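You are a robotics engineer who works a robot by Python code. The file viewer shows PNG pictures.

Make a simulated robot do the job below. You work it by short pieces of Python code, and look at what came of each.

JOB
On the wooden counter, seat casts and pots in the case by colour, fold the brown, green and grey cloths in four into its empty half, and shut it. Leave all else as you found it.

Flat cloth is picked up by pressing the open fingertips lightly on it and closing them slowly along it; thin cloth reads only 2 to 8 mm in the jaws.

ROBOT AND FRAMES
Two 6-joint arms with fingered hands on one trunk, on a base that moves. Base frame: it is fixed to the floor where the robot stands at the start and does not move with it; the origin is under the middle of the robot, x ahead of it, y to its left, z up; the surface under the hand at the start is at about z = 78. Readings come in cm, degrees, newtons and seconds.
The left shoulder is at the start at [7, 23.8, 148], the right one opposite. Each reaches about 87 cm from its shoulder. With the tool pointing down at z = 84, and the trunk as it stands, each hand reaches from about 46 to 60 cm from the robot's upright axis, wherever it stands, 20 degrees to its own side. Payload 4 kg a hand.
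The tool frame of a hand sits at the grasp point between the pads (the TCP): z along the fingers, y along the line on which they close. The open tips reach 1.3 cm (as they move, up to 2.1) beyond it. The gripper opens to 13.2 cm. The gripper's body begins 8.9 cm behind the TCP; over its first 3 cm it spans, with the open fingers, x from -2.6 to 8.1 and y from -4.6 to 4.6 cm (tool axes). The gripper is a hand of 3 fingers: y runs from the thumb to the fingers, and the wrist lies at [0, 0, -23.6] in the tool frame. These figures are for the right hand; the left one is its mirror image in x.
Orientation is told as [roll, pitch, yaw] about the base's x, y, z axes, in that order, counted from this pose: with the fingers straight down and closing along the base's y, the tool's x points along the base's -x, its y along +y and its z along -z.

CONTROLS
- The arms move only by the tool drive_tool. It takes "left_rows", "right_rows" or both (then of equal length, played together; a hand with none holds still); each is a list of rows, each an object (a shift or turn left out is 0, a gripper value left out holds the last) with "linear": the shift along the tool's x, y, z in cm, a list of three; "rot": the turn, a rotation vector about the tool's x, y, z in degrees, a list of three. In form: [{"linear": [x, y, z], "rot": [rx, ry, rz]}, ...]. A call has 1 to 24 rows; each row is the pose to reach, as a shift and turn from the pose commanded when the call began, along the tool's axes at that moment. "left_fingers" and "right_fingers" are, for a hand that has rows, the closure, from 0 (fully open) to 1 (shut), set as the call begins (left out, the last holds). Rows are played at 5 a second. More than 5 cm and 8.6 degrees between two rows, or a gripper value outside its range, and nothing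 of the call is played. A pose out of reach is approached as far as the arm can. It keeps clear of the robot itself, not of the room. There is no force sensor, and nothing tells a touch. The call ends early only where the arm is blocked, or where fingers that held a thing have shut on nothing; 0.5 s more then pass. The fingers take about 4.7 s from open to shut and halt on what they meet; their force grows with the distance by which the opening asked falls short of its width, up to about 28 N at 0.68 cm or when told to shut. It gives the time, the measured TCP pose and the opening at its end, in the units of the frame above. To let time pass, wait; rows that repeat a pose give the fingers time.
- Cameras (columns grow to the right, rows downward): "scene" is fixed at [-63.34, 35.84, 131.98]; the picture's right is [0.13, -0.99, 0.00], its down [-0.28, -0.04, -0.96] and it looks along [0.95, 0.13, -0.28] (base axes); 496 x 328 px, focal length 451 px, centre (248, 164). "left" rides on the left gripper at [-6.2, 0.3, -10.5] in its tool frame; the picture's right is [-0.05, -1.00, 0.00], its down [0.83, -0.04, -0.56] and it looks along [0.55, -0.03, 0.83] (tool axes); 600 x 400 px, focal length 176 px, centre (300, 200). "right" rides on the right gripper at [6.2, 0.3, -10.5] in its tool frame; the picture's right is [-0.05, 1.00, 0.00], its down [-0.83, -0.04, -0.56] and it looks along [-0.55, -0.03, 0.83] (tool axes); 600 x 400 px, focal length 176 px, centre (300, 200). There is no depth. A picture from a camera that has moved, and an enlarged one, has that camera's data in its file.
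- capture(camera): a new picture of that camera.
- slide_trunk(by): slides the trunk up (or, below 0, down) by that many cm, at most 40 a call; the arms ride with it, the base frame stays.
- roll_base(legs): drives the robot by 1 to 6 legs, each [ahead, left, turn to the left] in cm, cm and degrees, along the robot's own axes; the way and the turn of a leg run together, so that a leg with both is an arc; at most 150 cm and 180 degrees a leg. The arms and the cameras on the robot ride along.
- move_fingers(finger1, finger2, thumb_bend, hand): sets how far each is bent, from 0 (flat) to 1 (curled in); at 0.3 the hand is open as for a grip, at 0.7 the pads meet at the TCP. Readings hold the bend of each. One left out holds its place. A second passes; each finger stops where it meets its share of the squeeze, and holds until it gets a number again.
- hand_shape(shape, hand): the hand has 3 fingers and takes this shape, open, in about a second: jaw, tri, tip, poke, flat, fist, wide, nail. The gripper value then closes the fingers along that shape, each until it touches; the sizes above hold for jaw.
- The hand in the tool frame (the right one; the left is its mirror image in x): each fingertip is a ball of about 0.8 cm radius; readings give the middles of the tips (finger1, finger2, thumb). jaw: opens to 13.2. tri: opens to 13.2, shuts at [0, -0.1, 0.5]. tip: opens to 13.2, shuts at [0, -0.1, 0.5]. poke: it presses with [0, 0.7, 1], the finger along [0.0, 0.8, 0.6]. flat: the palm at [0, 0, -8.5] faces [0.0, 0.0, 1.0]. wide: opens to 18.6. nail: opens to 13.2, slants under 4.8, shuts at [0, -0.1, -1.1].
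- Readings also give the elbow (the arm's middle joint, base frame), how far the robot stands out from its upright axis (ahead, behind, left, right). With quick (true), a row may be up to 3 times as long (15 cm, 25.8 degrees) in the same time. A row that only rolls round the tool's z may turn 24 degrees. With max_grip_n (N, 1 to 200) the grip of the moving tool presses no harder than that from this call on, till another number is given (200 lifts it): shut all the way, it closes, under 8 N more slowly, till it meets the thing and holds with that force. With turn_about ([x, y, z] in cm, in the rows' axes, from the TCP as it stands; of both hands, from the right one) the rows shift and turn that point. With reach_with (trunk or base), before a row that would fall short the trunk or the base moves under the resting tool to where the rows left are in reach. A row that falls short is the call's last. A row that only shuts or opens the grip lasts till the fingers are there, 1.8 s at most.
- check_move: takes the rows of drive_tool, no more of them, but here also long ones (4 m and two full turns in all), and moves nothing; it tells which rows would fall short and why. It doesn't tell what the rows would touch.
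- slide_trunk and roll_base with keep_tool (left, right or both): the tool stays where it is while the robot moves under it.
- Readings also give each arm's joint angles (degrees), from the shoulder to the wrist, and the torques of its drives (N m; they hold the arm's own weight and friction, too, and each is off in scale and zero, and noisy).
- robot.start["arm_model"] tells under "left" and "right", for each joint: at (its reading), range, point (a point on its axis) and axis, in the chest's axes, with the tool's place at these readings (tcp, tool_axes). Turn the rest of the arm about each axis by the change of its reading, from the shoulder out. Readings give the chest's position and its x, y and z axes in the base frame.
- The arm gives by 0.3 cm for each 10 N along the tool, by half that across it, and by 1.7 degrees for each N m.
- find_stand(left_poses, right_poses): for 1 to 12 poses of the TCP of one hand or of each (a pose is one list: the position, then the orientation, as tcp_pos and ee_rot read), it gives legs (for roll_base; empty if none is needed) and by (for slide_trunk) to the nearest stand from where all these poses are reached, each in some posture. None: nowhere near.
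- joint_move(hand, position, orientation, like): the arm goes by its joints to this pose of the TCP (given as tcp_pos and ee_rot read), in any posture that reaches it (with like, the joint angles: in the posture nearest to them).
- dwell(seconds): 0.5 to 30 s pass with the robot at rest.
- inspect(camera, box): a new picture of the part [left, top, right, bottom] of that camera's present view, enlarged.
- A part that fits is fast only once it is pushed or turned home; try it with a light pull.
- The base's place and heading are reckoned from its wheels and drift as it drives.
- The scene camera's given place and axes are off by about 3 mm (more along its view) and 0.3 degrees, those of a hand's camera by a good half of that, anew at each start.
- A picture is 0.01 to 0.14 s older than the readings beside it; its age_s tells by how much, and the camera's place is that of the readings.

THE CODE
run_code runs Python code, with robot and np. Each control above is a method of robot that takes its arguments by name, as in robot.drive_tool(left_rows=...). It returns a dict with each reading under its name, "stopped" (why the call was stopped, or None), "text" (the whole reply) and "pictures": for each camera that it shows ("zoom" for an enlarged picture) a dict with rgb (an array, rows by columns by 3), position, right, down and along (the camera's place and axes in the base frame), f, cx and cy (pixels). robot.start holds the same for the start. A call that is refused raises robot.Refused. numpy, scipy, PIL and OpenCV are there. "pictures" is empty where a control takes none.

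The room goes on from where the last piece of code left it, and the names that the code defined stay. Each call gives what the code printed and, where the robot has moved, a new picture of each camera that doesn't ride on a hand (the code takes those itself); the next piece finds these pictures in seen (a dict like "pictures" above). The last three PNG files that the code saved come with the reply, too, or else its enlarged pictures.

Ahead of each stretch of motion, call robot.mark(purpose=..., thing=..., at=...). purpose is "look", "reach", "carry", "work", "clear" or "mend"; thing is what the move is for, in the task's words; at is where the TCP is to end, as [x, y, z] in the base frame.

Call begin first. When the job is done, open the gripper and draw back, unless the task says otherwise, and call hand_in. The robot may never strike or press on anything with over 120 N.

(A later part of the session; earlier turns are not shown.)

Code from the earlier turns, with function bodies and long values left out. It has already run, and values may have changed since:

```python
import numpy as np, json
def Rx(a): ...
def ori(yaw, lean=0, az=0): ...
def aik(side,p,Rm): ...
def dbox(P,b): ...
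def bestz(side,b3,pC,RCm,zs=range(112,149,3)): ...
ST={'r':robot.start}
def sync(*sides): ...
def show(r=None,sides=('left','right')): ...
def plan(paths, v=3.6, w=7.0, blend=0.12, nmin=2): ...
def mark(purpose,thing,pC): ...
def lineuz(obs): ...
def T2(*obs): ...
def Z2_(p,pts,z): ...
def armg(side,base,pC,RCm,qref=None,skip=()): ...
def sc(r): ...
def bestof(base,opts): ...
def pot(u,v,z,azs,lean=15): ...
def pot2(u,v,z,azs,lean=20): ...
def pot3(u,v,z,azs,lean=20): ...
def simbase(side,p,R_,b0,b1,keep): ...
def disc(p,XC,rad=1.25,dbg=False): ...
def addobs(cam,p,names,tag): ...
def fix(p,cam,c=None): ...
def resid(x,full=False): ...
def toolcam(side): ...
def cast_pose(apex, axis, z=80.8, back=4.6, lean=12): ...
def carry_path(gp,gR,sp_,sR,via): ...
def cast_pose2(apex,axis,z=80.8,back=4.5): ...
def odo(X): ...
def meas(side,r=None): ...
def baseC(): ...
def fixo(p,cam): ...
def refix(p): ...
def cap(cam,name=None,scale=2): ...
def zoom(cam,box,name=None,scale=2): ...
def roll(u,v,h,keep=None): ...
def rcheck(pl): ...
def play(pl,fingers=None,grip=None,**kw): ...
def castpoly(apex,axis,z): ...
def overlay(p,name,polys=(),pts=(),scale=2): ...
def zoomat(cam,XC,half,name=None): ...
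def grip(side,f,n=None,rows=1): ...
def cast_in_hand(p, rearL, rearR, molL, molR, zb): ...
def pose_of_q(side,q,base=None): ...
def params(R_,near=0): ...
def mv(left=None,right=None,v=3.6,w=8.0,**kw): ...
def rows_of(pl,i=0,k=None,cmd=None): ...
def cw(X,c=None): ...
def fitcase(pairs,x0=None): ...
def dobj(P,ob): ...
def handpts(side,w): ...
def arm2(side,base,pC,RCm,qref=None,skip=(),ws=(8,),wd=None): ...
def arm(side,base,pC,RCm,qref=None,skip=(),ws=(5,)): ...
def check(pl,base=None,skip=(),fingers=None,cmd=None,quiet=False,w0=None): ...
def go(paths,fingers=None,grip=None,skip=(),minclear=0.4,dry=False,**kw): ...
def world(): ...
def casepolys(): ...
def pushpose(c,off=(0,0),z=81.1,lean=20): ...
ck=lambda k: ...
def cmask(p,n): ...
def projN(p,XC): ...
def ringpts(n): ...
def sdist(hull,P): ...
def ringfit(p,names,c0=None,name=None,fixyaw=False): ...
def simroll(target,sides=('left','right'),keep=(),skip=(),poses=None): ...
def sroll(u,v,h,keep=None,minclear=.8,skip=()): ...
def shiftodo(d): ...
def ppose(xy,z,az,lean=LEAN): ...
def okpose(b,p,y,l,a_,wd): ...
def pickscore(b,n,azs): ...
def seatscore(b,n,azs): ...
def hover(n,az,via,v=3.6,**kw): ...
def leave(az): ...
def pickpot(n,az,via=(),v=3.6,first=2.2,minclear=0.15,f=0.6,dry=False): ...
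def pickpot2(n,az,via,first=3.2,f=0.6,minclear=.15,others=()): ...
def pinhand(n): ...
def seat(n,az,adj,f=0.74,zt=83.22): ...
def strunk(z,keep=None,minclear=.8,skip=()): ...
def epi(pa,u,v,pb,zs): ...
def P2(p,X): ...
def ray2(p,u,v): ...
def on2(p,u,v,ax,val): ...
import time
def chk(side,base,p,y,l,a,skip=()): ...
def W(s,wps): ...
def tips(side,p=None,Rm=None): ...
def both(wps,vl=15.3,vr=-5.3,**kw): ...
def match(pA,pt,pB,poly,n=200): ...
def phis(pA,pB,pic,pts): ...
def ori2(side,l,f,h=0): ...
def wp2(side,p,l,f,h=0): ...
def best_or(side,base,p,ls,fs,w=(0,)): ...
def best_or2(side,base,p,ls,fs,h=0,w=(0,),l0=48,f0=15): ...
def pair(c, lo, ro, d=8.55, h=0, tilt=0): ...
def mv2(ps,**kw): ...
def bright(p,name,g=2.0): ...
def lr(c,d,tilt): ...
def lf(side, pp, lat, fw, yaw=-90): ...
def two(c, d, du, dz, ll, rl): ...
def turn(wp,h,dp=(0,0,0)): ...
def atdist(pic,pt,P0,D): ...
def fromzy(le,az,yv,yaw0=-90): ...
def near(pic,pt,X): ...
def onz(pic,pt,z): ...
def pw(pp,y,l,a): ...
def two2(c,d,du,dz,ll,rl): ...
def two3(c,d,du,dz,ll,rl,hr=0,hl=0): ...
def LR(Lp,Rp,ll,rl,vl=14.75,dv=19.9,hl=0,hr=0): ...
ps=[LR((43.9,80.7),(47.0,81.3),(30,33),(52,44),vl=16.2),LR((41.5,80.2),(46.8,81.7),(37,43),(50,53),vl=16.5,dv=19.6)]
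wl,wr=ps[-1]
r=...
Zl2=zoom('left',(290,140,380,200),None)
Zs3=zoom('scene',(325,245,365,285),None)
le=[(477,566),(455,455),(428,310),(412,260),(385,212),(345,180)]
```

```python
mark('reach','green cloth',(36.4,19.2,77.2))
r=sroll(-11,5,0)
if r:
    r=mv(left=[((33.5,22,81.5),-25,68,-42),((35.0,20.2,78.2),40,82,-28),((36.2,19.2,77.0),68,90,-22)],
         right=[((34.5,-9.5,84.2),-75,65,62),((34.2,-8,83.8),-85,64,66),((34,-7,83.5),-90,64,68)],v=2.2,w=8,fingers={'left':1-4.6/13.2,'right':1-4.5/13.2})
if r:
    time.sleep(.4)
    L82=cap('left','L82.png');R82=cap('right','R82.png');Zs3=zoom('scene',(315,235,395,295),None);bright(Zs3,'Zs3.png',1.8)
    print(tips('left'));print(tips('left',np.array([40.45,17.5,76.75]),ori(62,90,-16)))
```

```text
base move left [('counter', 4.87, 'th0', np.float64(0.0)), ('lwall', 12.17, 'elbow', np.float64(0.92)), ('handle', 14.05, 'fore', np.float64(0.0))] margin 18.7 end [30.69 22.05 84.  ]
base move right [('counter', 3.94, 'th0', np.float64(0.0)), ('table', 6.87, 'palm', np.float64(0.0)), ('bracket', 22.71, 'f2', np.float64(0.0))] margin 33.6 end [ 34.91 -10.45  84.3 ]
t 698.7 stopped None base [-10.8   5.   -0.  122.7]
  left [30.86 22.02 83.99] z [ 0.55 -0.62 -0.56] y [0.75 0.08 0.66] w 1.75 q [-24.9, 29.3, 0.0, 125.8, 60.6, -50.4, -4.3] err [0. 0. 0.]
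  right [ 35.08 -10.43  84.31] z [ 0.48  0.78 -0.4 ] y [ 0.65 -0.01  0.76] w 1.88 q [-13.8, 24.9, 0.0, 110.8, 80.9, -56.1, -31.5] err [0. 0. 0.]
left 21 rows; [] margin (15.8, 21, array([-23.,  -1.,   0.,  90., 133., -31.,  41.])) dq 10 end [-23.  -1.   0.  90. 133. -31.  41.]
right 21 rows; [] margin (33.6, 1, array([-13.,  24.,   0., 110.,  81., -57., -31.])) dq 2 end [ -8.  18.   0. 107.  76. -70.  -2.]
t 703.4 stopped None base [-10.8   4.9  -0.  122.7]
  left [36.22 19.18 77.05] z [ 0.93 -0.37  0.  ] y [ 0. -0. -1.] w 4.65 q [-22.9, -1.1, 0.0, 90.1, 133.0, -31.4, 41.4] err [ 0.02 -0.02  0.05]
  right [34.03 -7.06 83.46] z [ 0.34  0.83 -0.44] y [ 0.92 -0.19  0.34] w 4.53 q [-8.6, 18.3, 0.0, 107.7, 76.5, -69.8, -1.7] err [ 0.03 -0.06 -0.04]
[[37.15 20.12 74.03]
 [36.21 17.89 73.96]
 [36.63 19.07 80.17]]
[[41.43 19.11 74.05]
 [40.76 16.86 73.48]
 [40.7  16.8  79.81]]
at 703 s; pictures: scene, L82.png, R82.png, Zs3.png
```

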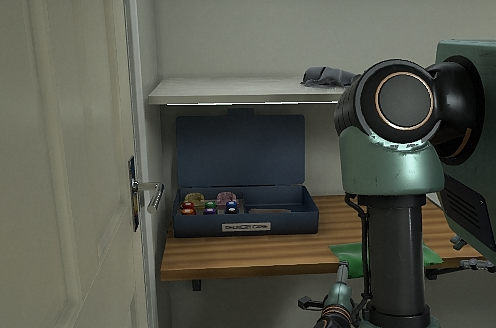

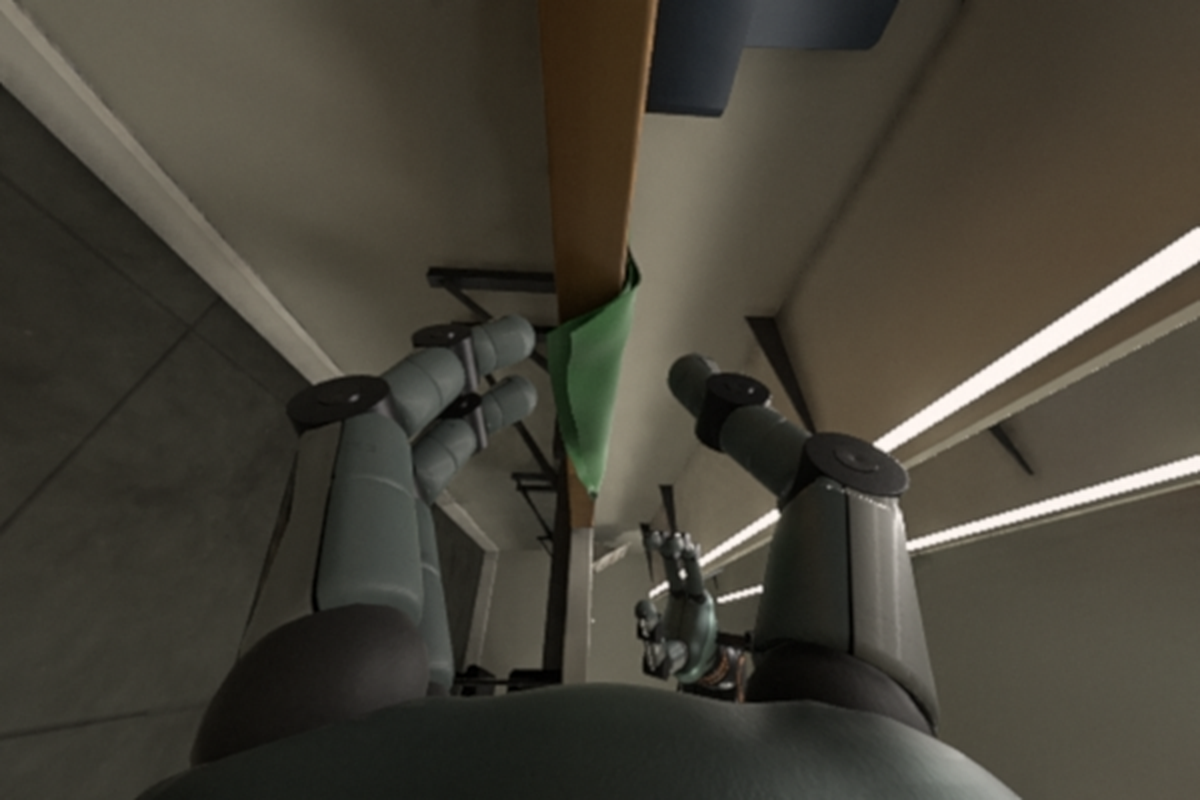

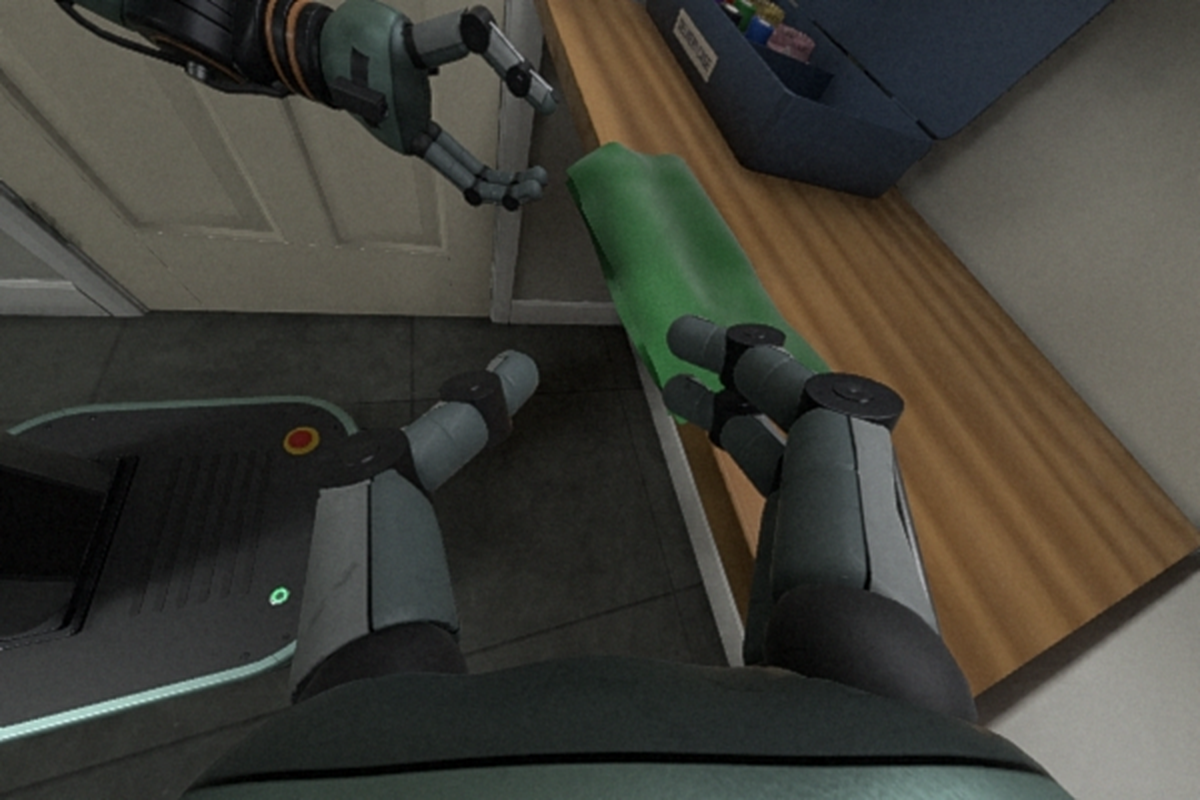

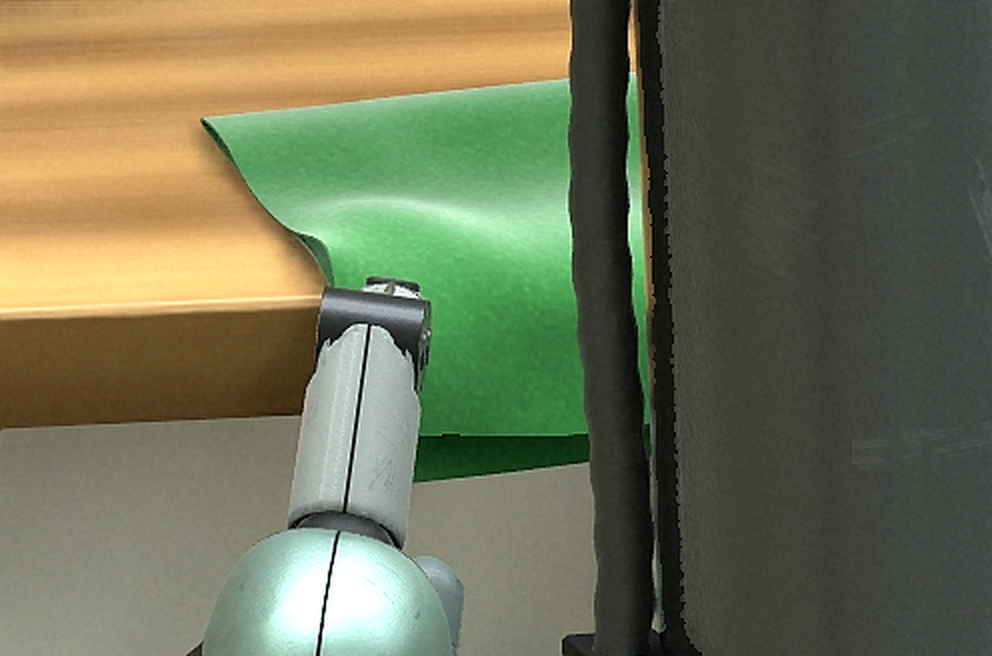

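```python
Zl3=zoom('left',(255,115,345,195),None);bright(Zl3,'Zl3.png',2.2)
Zr3=zoom('right',(255,55,335,125),None);bright(Zr3,'Zr3.png',2.2)
```

```text
at 703 s; pictures: Zl3.png, Zr3.png
```

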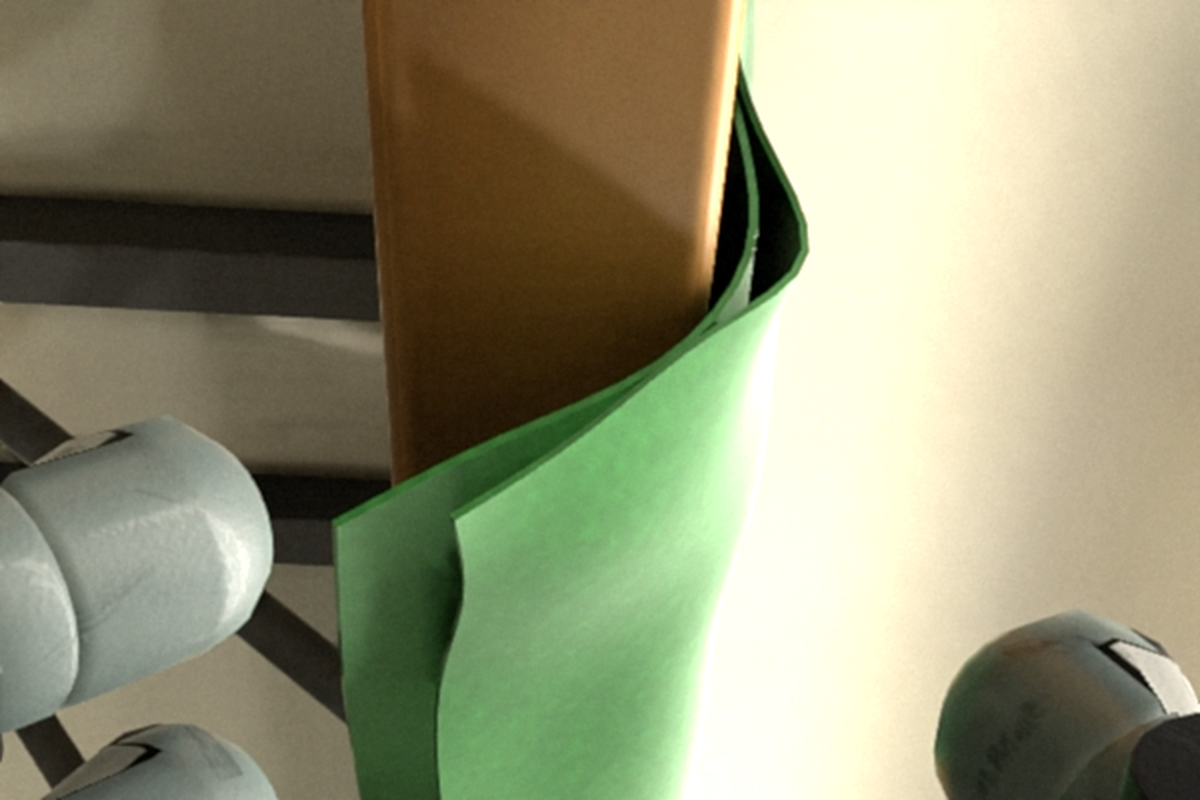

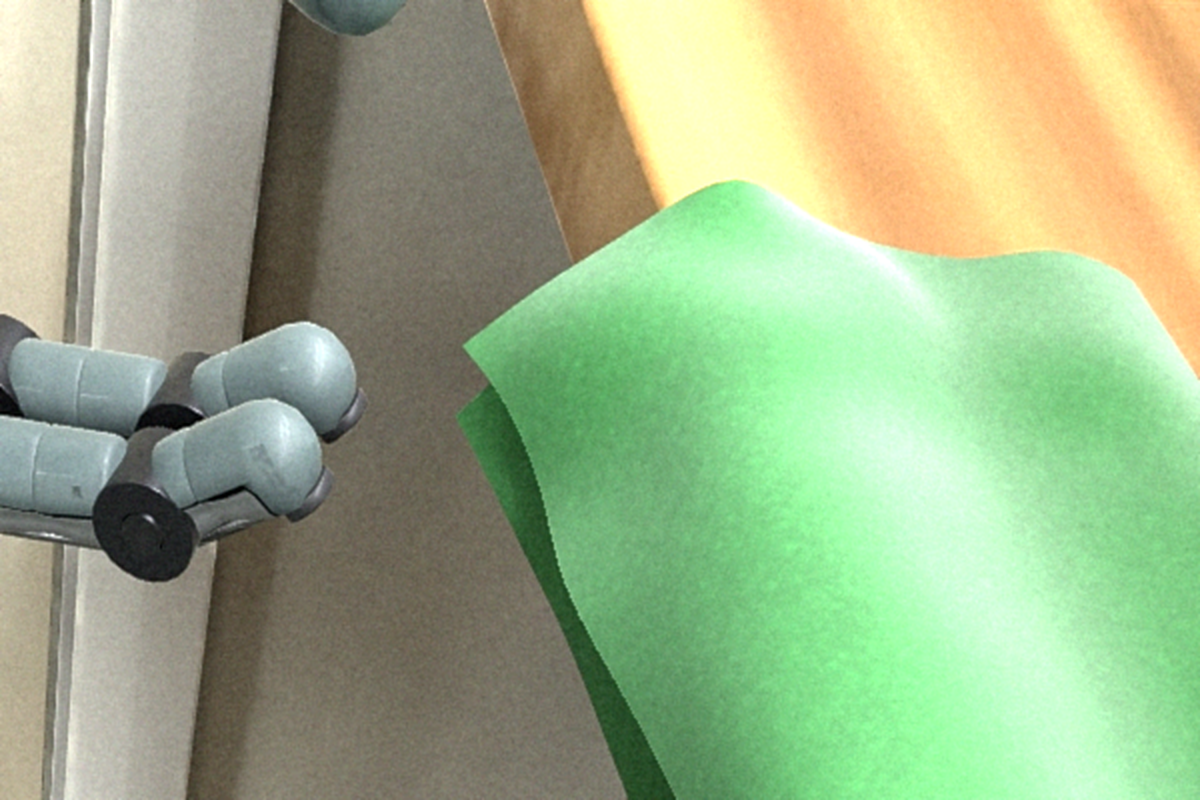

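```python
print('bottom',T2((Zl3,335,523),(Zr3,456,414)),'top',T2((Zl3,453,516),(Zr3,463,346)))
print('face top',match(Zl3,(712,230),Zr3,[(583,0),(622,110),(660,205)]),'face bottom',match(Zl3,(378,250),Zr3,[(486,0),(530,130),(571,260)]))
print(on2(Zr3,622,110,2,77.8),on2(Zr3,530,130,2,74.9))
print('left f1 tip seen',T2((Zl3,150,535),(Zr3,305,372)))
```

```text
bottom (array([39.38, 18.33, 74.84]), [0.19, 0.19]) top (array([39.33, 18.5 , 75.8 ]), [0.17, 0.17])
face top (array([42.12, 19.28, 77.9 ]), 0.16, (np.float64(660.0), np.float64(205.0))) face bottom (array([41.08, 20.12, 75.75]), 0.86, (np.float64(571.0), np.float64(260.0)))
[42.31 22.43 77.8 ] [42.55 27.52 74.9 ]
left f1 tip seen (array([37.37, 20.22, 73.96]), [0.22, 0.22])
at 703 s; pictures: none, as the robot has not moved
```

```python
mark('reach','green cloth',(39.6,17.3,79.6))
r=mv(left=[((38.2,18.0,76.6),64,90,-18),((40.3,17.2,76.6),62,90,-16)],v=1.2,w=6,minclear=-0.5)
if r:
    time.sleep(.3)
    Zl3=zoom('left',(235,115,385,235),None);bright(Zl3,'Zl3.png',2.2)
    Zr3=zoom('right',(255,45,345,125),None);bright(Zr3,'Zr3.png',2.2);print(tips('left'))
```

```text
left 5 rows; [('counter', 0.49, 'f0', 5)] margin (3.1, 5, array([-17.,  -7.,   0.,  84., 137., -27.,  20.])) dq 8 end [-17.  -7.   0.  84. 137. -27.  20.]
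t 705.3 stopped None base [-10.8   4.9  -0.  122.7]
  left [40.3  17.28 76.54] z [ 0.96 -0.27  0.  ] y [ 0.06  0.2  -0.98] w 4.65 q [-17.1, -7.5, 0.0, 84.2, 138.0, -27.4, 19.3] err [-0.    0.08 -0.06]
[[41.28 18.89 73.84]
 [40.61 16.64 73.27]
 [40.54 16.6  79.6 ]]
at 705 s; pictures: scene, Zl3.png, Zr3.png
```

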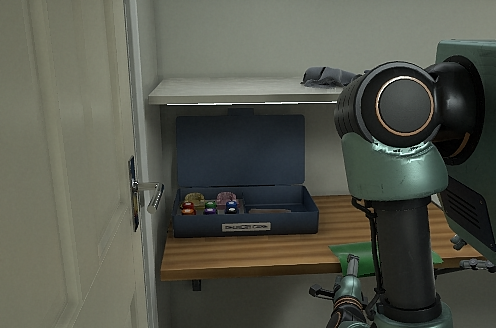

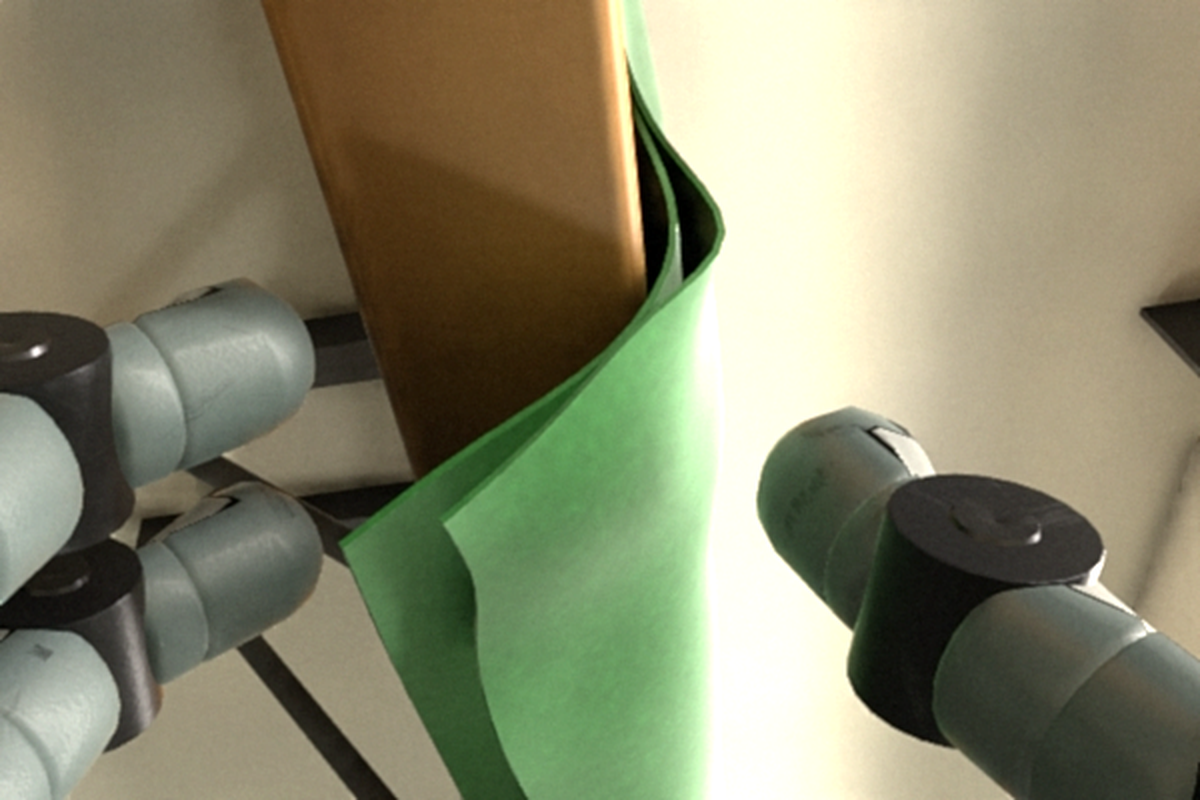

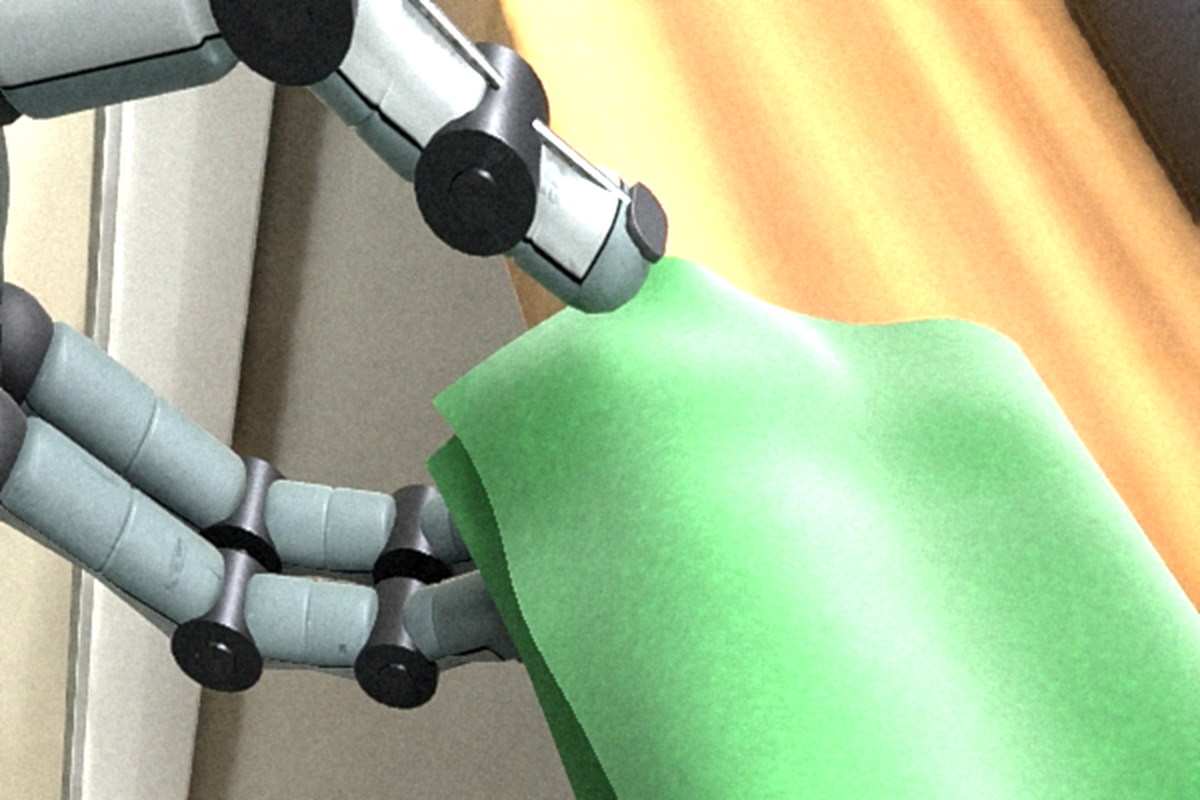

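```python
r=mv(left=[((39.8,17.15,77.1),62,90,-16),((39.8,17.1,79.6),62,90,-17),((39.65,17.25,79.6),54,90,-36)],v=1.0,w=6,minclear=-0.5)
if r:
    time.sleep(.3)
    Zl3=zoom('left',(235,115,385,235),None);bright(Zl3,'Zl3.png',2.2)
    Zr3=zoom('right',(255,35,345,115),None);bright(Zr3,'Zr3.png',2.2);print(tips('left'))
```

```text
left 8 rows; [('counter', 0.0, 'f0', 3)] margin (2.2, 3, array([-20.,  -8.,   0.,  91., 129., -25.,  29.])) dq 12 end [-14.   4.   0.  89. 115. -39.  64.]
t 707.4 stopped None base [-10.8   5.   -0.  122.7]
  left [39.7  17.39 79.58] z [ 0.81 -0.59 -0.  ] y [ 0.  0. -1.] w 4.65 q [-14.5, 4.2, 0.0, 88.8, 114.6, -39.1, 64.4] err [ 0.05  0.14 -0.02]
[[40.83 18.09 76.56]
 [39.37 16.15 76.49]
 [40.07 17.18 82.7 ]]
at 707 s; pictures: scene, Zl3.png, Zr3.png
```

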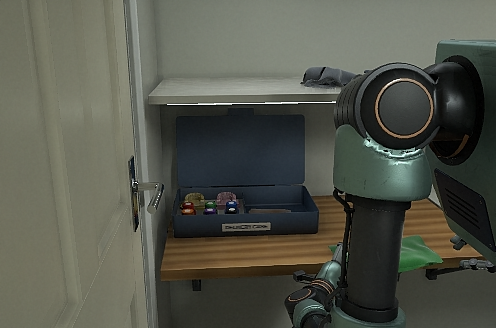

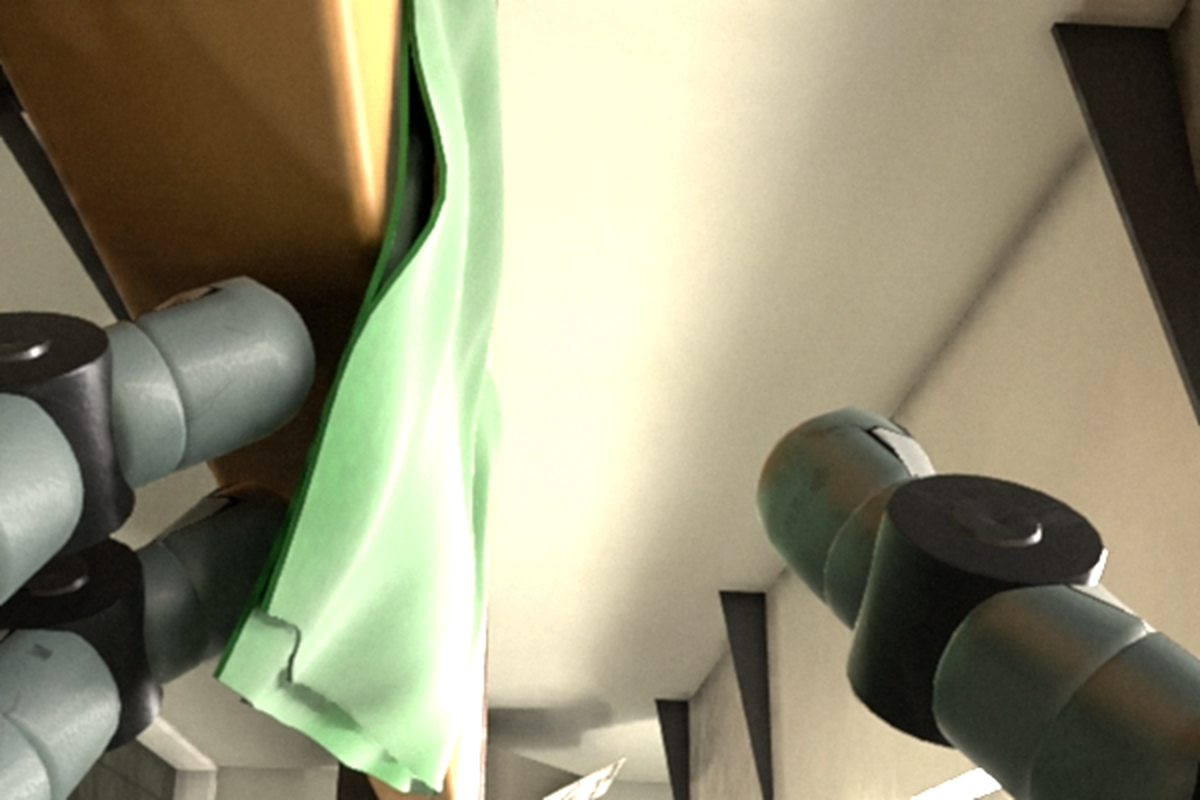

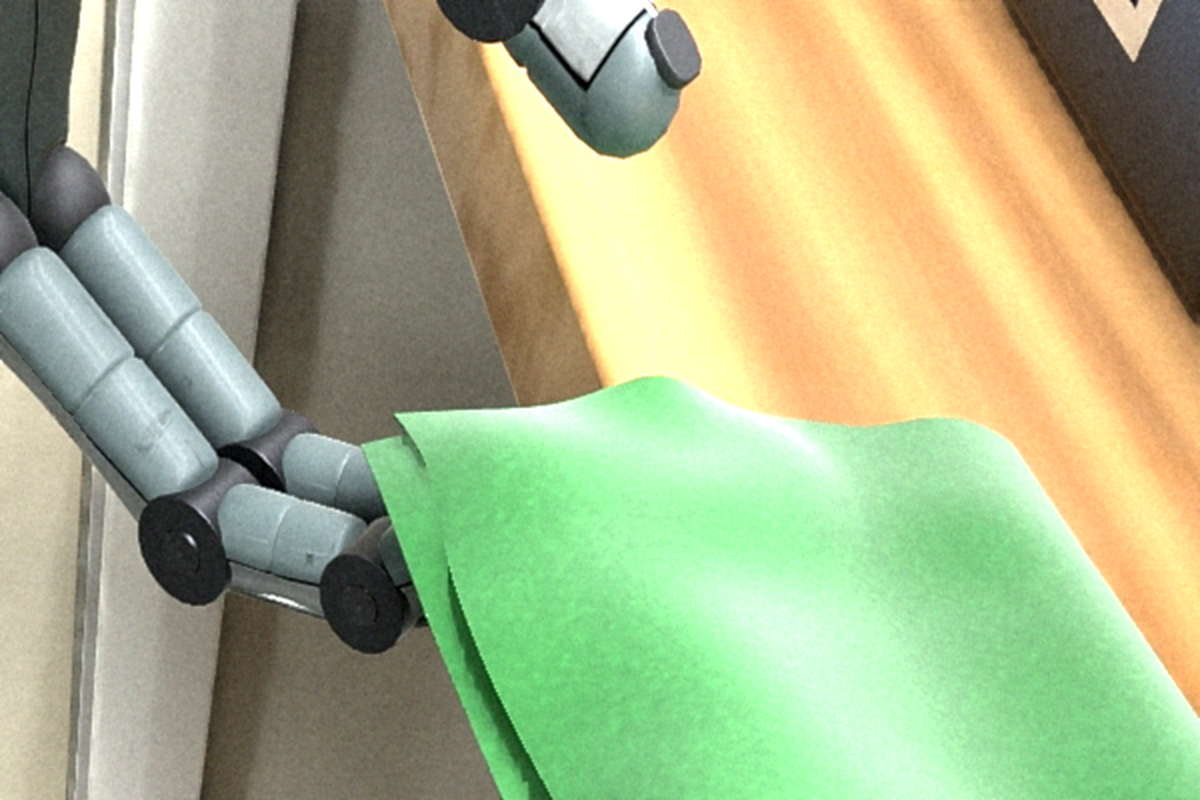

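```python
print('bottom',T2((Zl3,218,678),(Zr3,361,446)),'top',T2((Zl3,270,610),(Zr3,396,414)))
r=mv(left=[((39.6,17.15,78.8),54,90,-36)],v=0.1,w=6,fingers={'left':1.0},grip=200,minclear=-0.5)
if r:
    time.sleep(.3);print(ST['r']['left_fingertips'])
    Zl3=zoom('left',(235,115,385,235),None);bright(Zl3,'Zl3.png',2.2)
    Zr3=zoom('right',(255,35,345,115),None);bright(Zr3,'Zr3.png',2.2);print(tips('left'))
```

```text
bottom (array([37.73, 18.18, 76.73]), [0.22, 0.22]) top (array([38.3 , 18.43, 77.18]), [0.22, 0.22])
left 10 rows; [('counter', 0.04, 'f0', 1)] margin (25.3, 9, array([-14.,   4.,   0.,  87., 116., -40.,  62.])) dq 2 end [-14.   4.   0.  87. 116. -40.  62.]
t 712.1 stopped None base [-10.8   5.   -0.  122.7]
  left [39.67 17.21 78.75] z [ 0.81 -0.59 -0.  ] y [-0.  0. -1.] w 0.0 q [-14.1, 3.7, 0.0, 86.9, 115.6, -39.5, 62.4] err [ 0.07  0.06 -0.05]
[[-1.23, 0.36, 0.68], [1.16, 0.56, 0.48], [-0.05, -0.46, 0.48]]
[[40.94 17.8  78.39]
 [39.37 15.99 78.19]
 [40.09 16.96 79.21]]
at 712 s; pictures: scene, Zl3.png, Zr3.png
```

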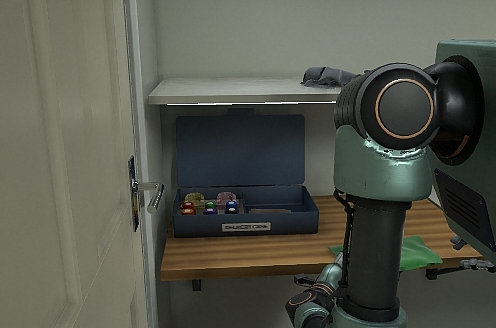

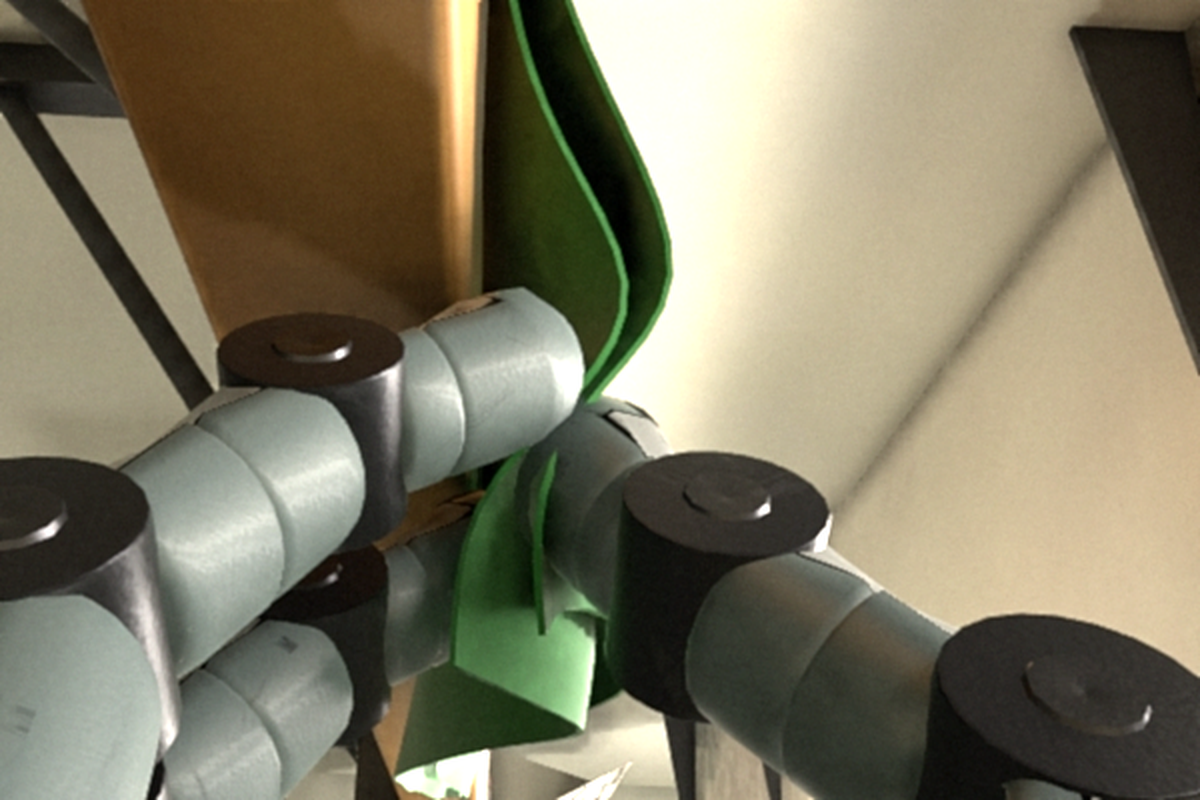

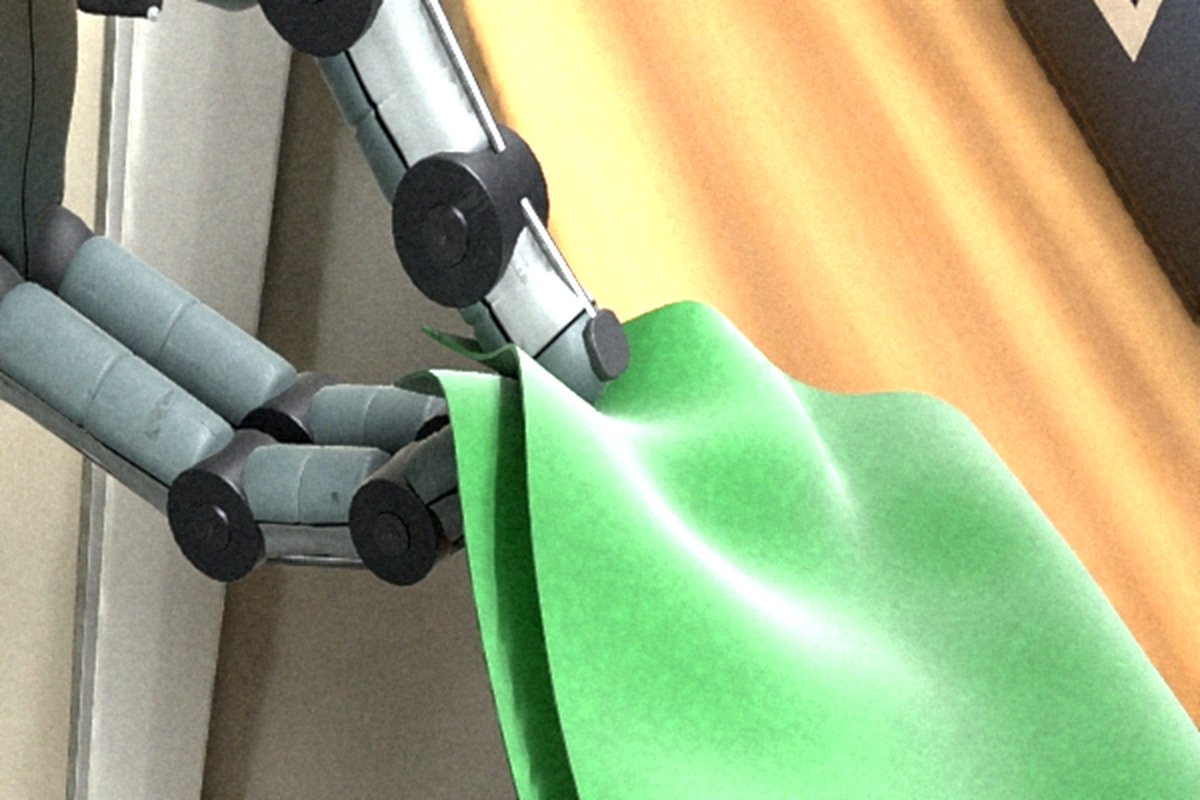

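```python
Lw=[((39.4,16.4,83),38,80,-38),((38.8,14.5,90),-15,64,-46),((36.5,13.3,97),-58,54,-56),((34.2,13.5,95.5),-82,44,-66),((35.0,14,88),-90,32,-74)]
mark('carry','green cloth',Lw[-1][0])
r=mv(left=Lw,v=2.2,w=8)
if r:
    time.sleep(1.8);print(ST['r']['left_fingertips'])
    S83=cap('scene','S83.png');R83=cap('right','R83.png');L83=cap('left','L83.png')
```

```text
left 22 rows; [('counter', 0.25, 'f0', 1)] margin (1.0, 22, array([  10.,   -7.,    0.,  116.,   26., -114.,   14.])) dq 16 end [  10.   -7.    0.  116.   26. -114.   14.]
NOT RUN: clearance
at 712 s; pictures: scene
```

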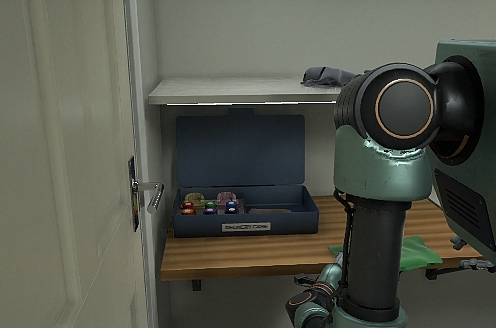

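```python
r=mv(left=Lw,v=2.2,w=8,minclear=0.1)
if r:
    time.sleep(1.8);print(ST['r']['left_fingertips'])
    S83=cap('scene','S83.png');R83=cap('right','R83.png');L83=cap('left','L83.png')
```

```text
left 22 rows; [('counter', 0.25, 'f0', 1)] margin (1.0, 22, array([  10.,   -7.,    0.,  116.,   26., -114.,   14.])) dq 16 end [  10.   -7.    0.  116.   26. -114.   14.]
t 716.9 stopped None base [-10.7   4.9  -0.  122.7]
  left [34.96 13.98 87.97] z [ 0.14 -0.51 -0.85] y [0.99 0.04 0.15] w 0.0 q [9.4, -7.7, 0.0, 117.1, 25.1, -114.5, 13.5] err [-0.04 -0.02 -0.03]
[[-1.17, 0.27, 0.64], [1.14, 0.6, 0.57], [-0.02, -0.48, 0.4]]
at 719 s; pictures: scene, S83.png, R83.png, L83.png
```

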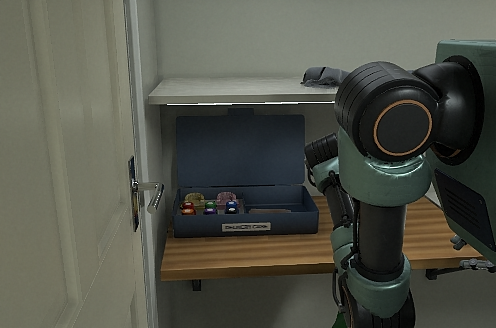

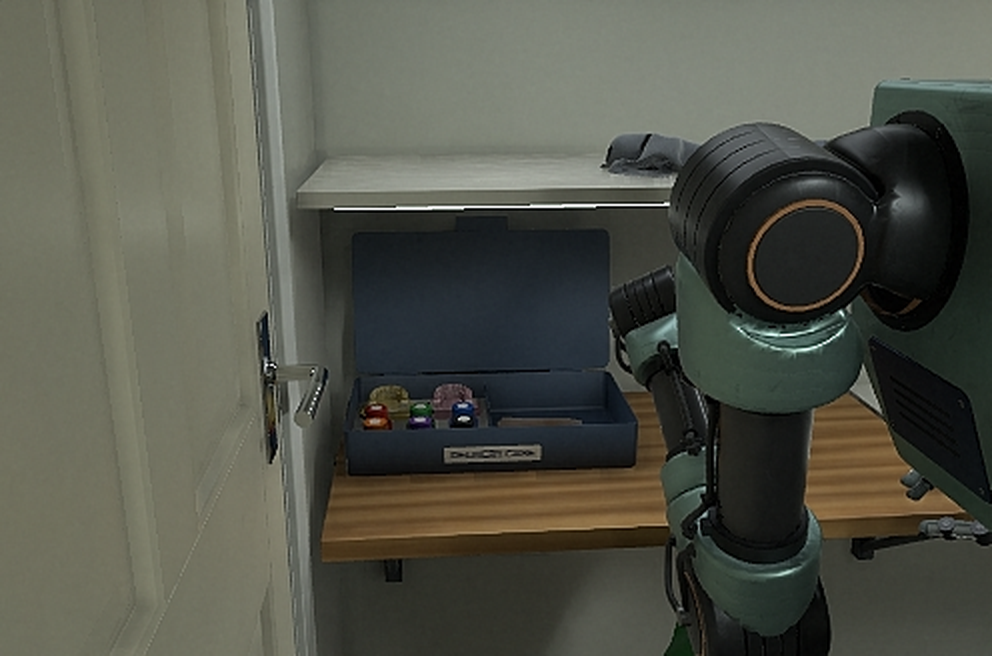

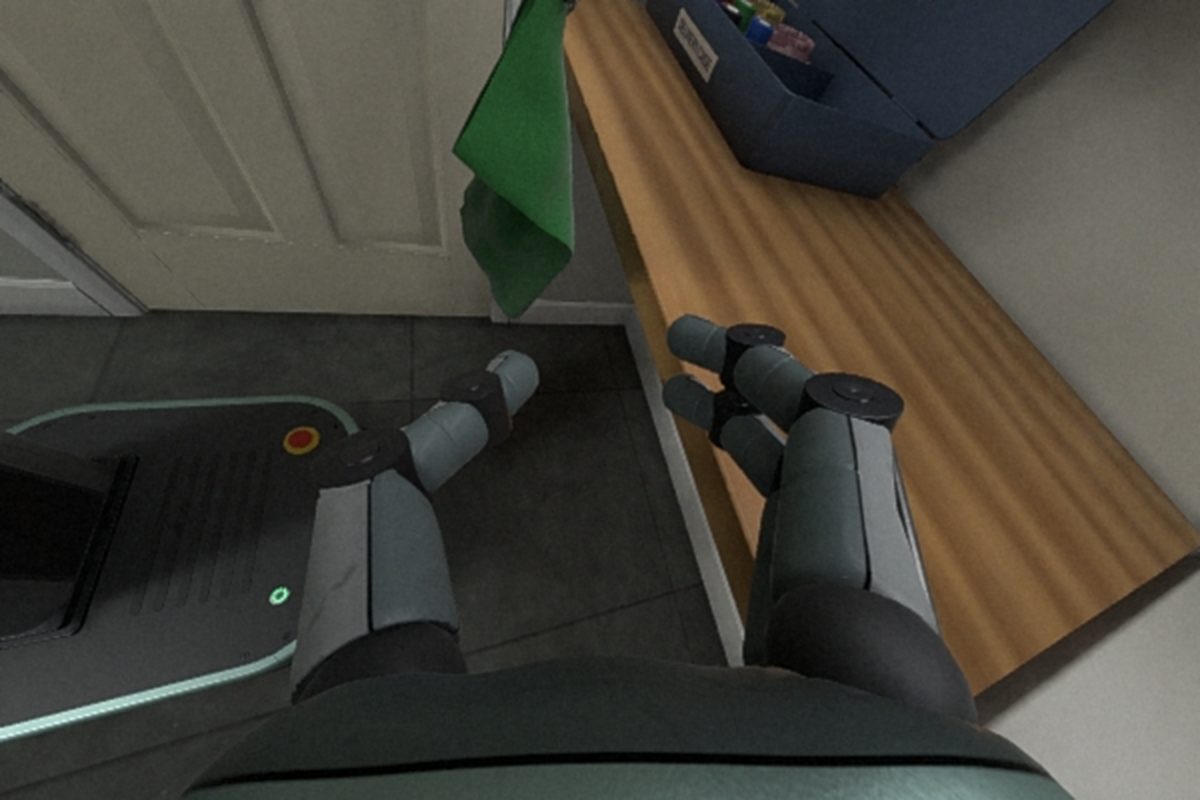

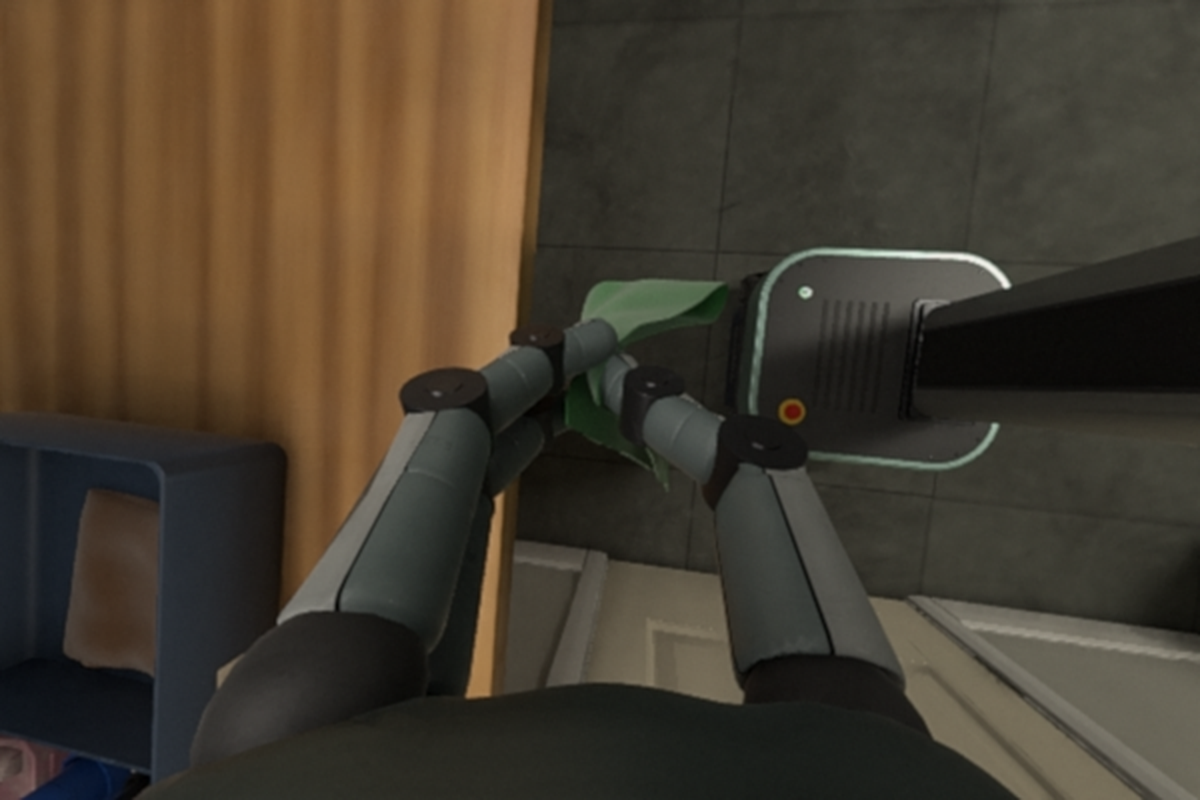

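```python
Zl3=zoom('left',(275,120,385,255),None);bright(Zl3,'Zl3.png',2.0)
Zr3=zoom('right',(200,0,320,170),None);bright(Zr3,'Zr3.png',2.2)
p,Rm=meas('left');P0=p+0.5*Rm[:,2]
X,e=T2((R83,453,151),(L83,727,284));print(X,e,np.linalg.norm(X-P0))
print(T2((R83,572,255),(L83,598,283)))
```

```text
[29.96  8.8  81.33] [0.11, 0.11] 9.417099271158273
(array([37.41,  7.63, 76.26]), [0.32, 0.32])
at 719 s; pictures: Zl3.png, Zr3.png
```

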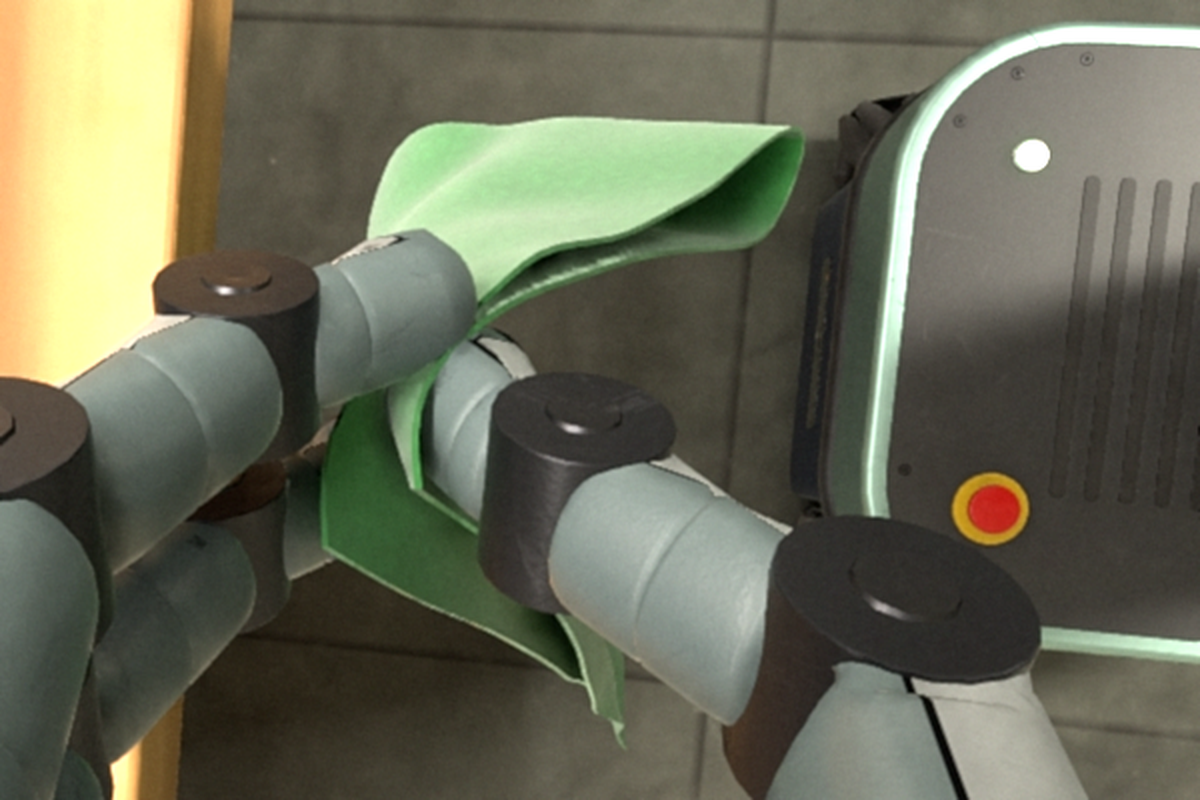

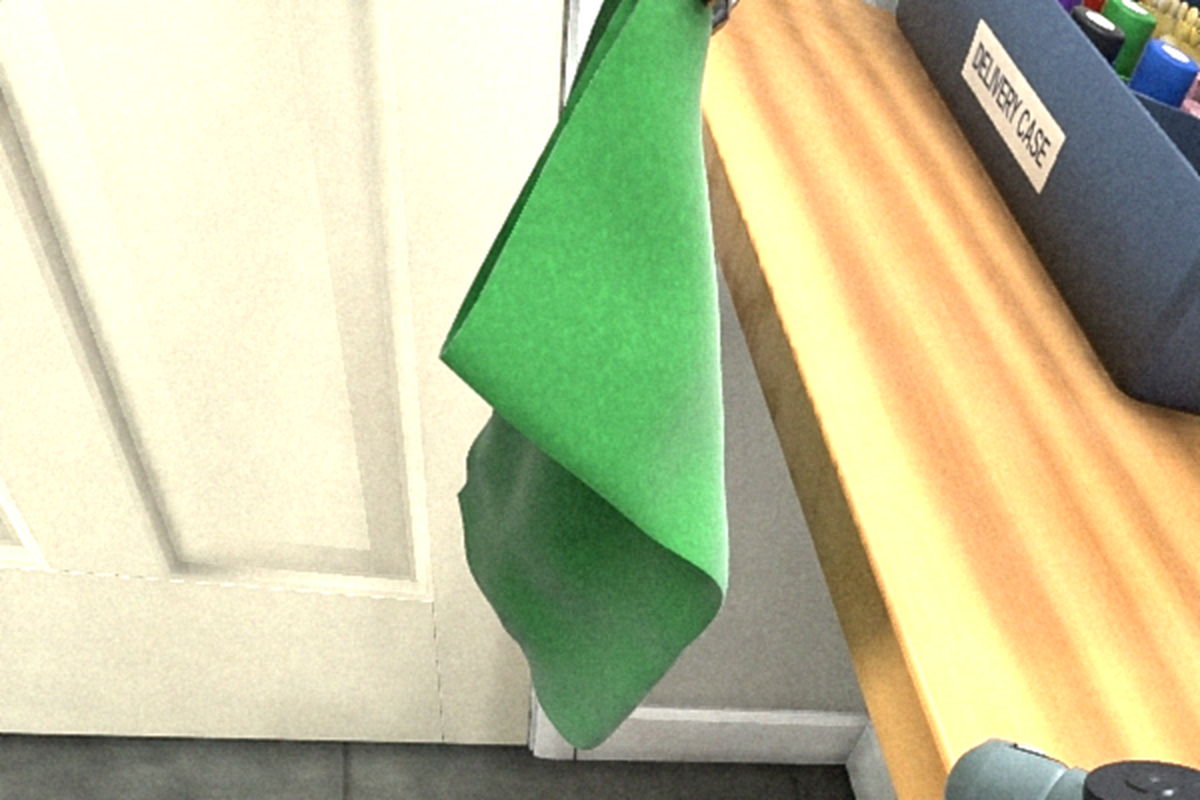

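```python
Lw=[((32.8,14.2,86.5),-32,33,-74)]
Rw=[((32.2,-3.0,82.3),-100,72,66)]
mark('reach','green cloth',(34,7,80))
r=mv(left=Lw,right=Rw,v=1.5,w=6,fingers={'right':1-3.6/13.2})
if r:
    time.sleep(1.8)
    R84=cap('right','R84.png');L84=cap('left','L84.png')
```

```text
left 11 rows; [] margin (1.1, 1, array([   9.,   -7.,    0.,  117.,   26., -114.,   16.])) dq 6 end [   4.   -6.    0.  120.   28. -112.   71.]
right 11 rows; [] margin (33.0, 11, array([-14.,  10.,   0., 106.,  79., -65.,  -3.])) dq 3 end [-14.  10.   0. 106.  79. -65.  -3.]
t 721.6 stopped None base [-10.8   4.9  -0.  122.7]
  left [32.8  14.21 86.51] z [ 0.15 -0.53 -0.84] y [ 0.56  0.74 -0.37] w 0.0 q [4.1, -6.3, 0.0, 120.1, 27.7, -111.8, 71.3] err [0.   0.01 0.01]
  right [32.21 -3.01 82.3 ] z [ 0.39  0.87 -0.31] y [ 0.92 -0.33  0.23] w 3.62 q [-14.2, 10.4, 0.0, 106.6, 79.1, -65.0, -3.0] err [ 0.01 -0.01  0.  ]
at 722 s; pictures: scene, R84.png, L84.png
```

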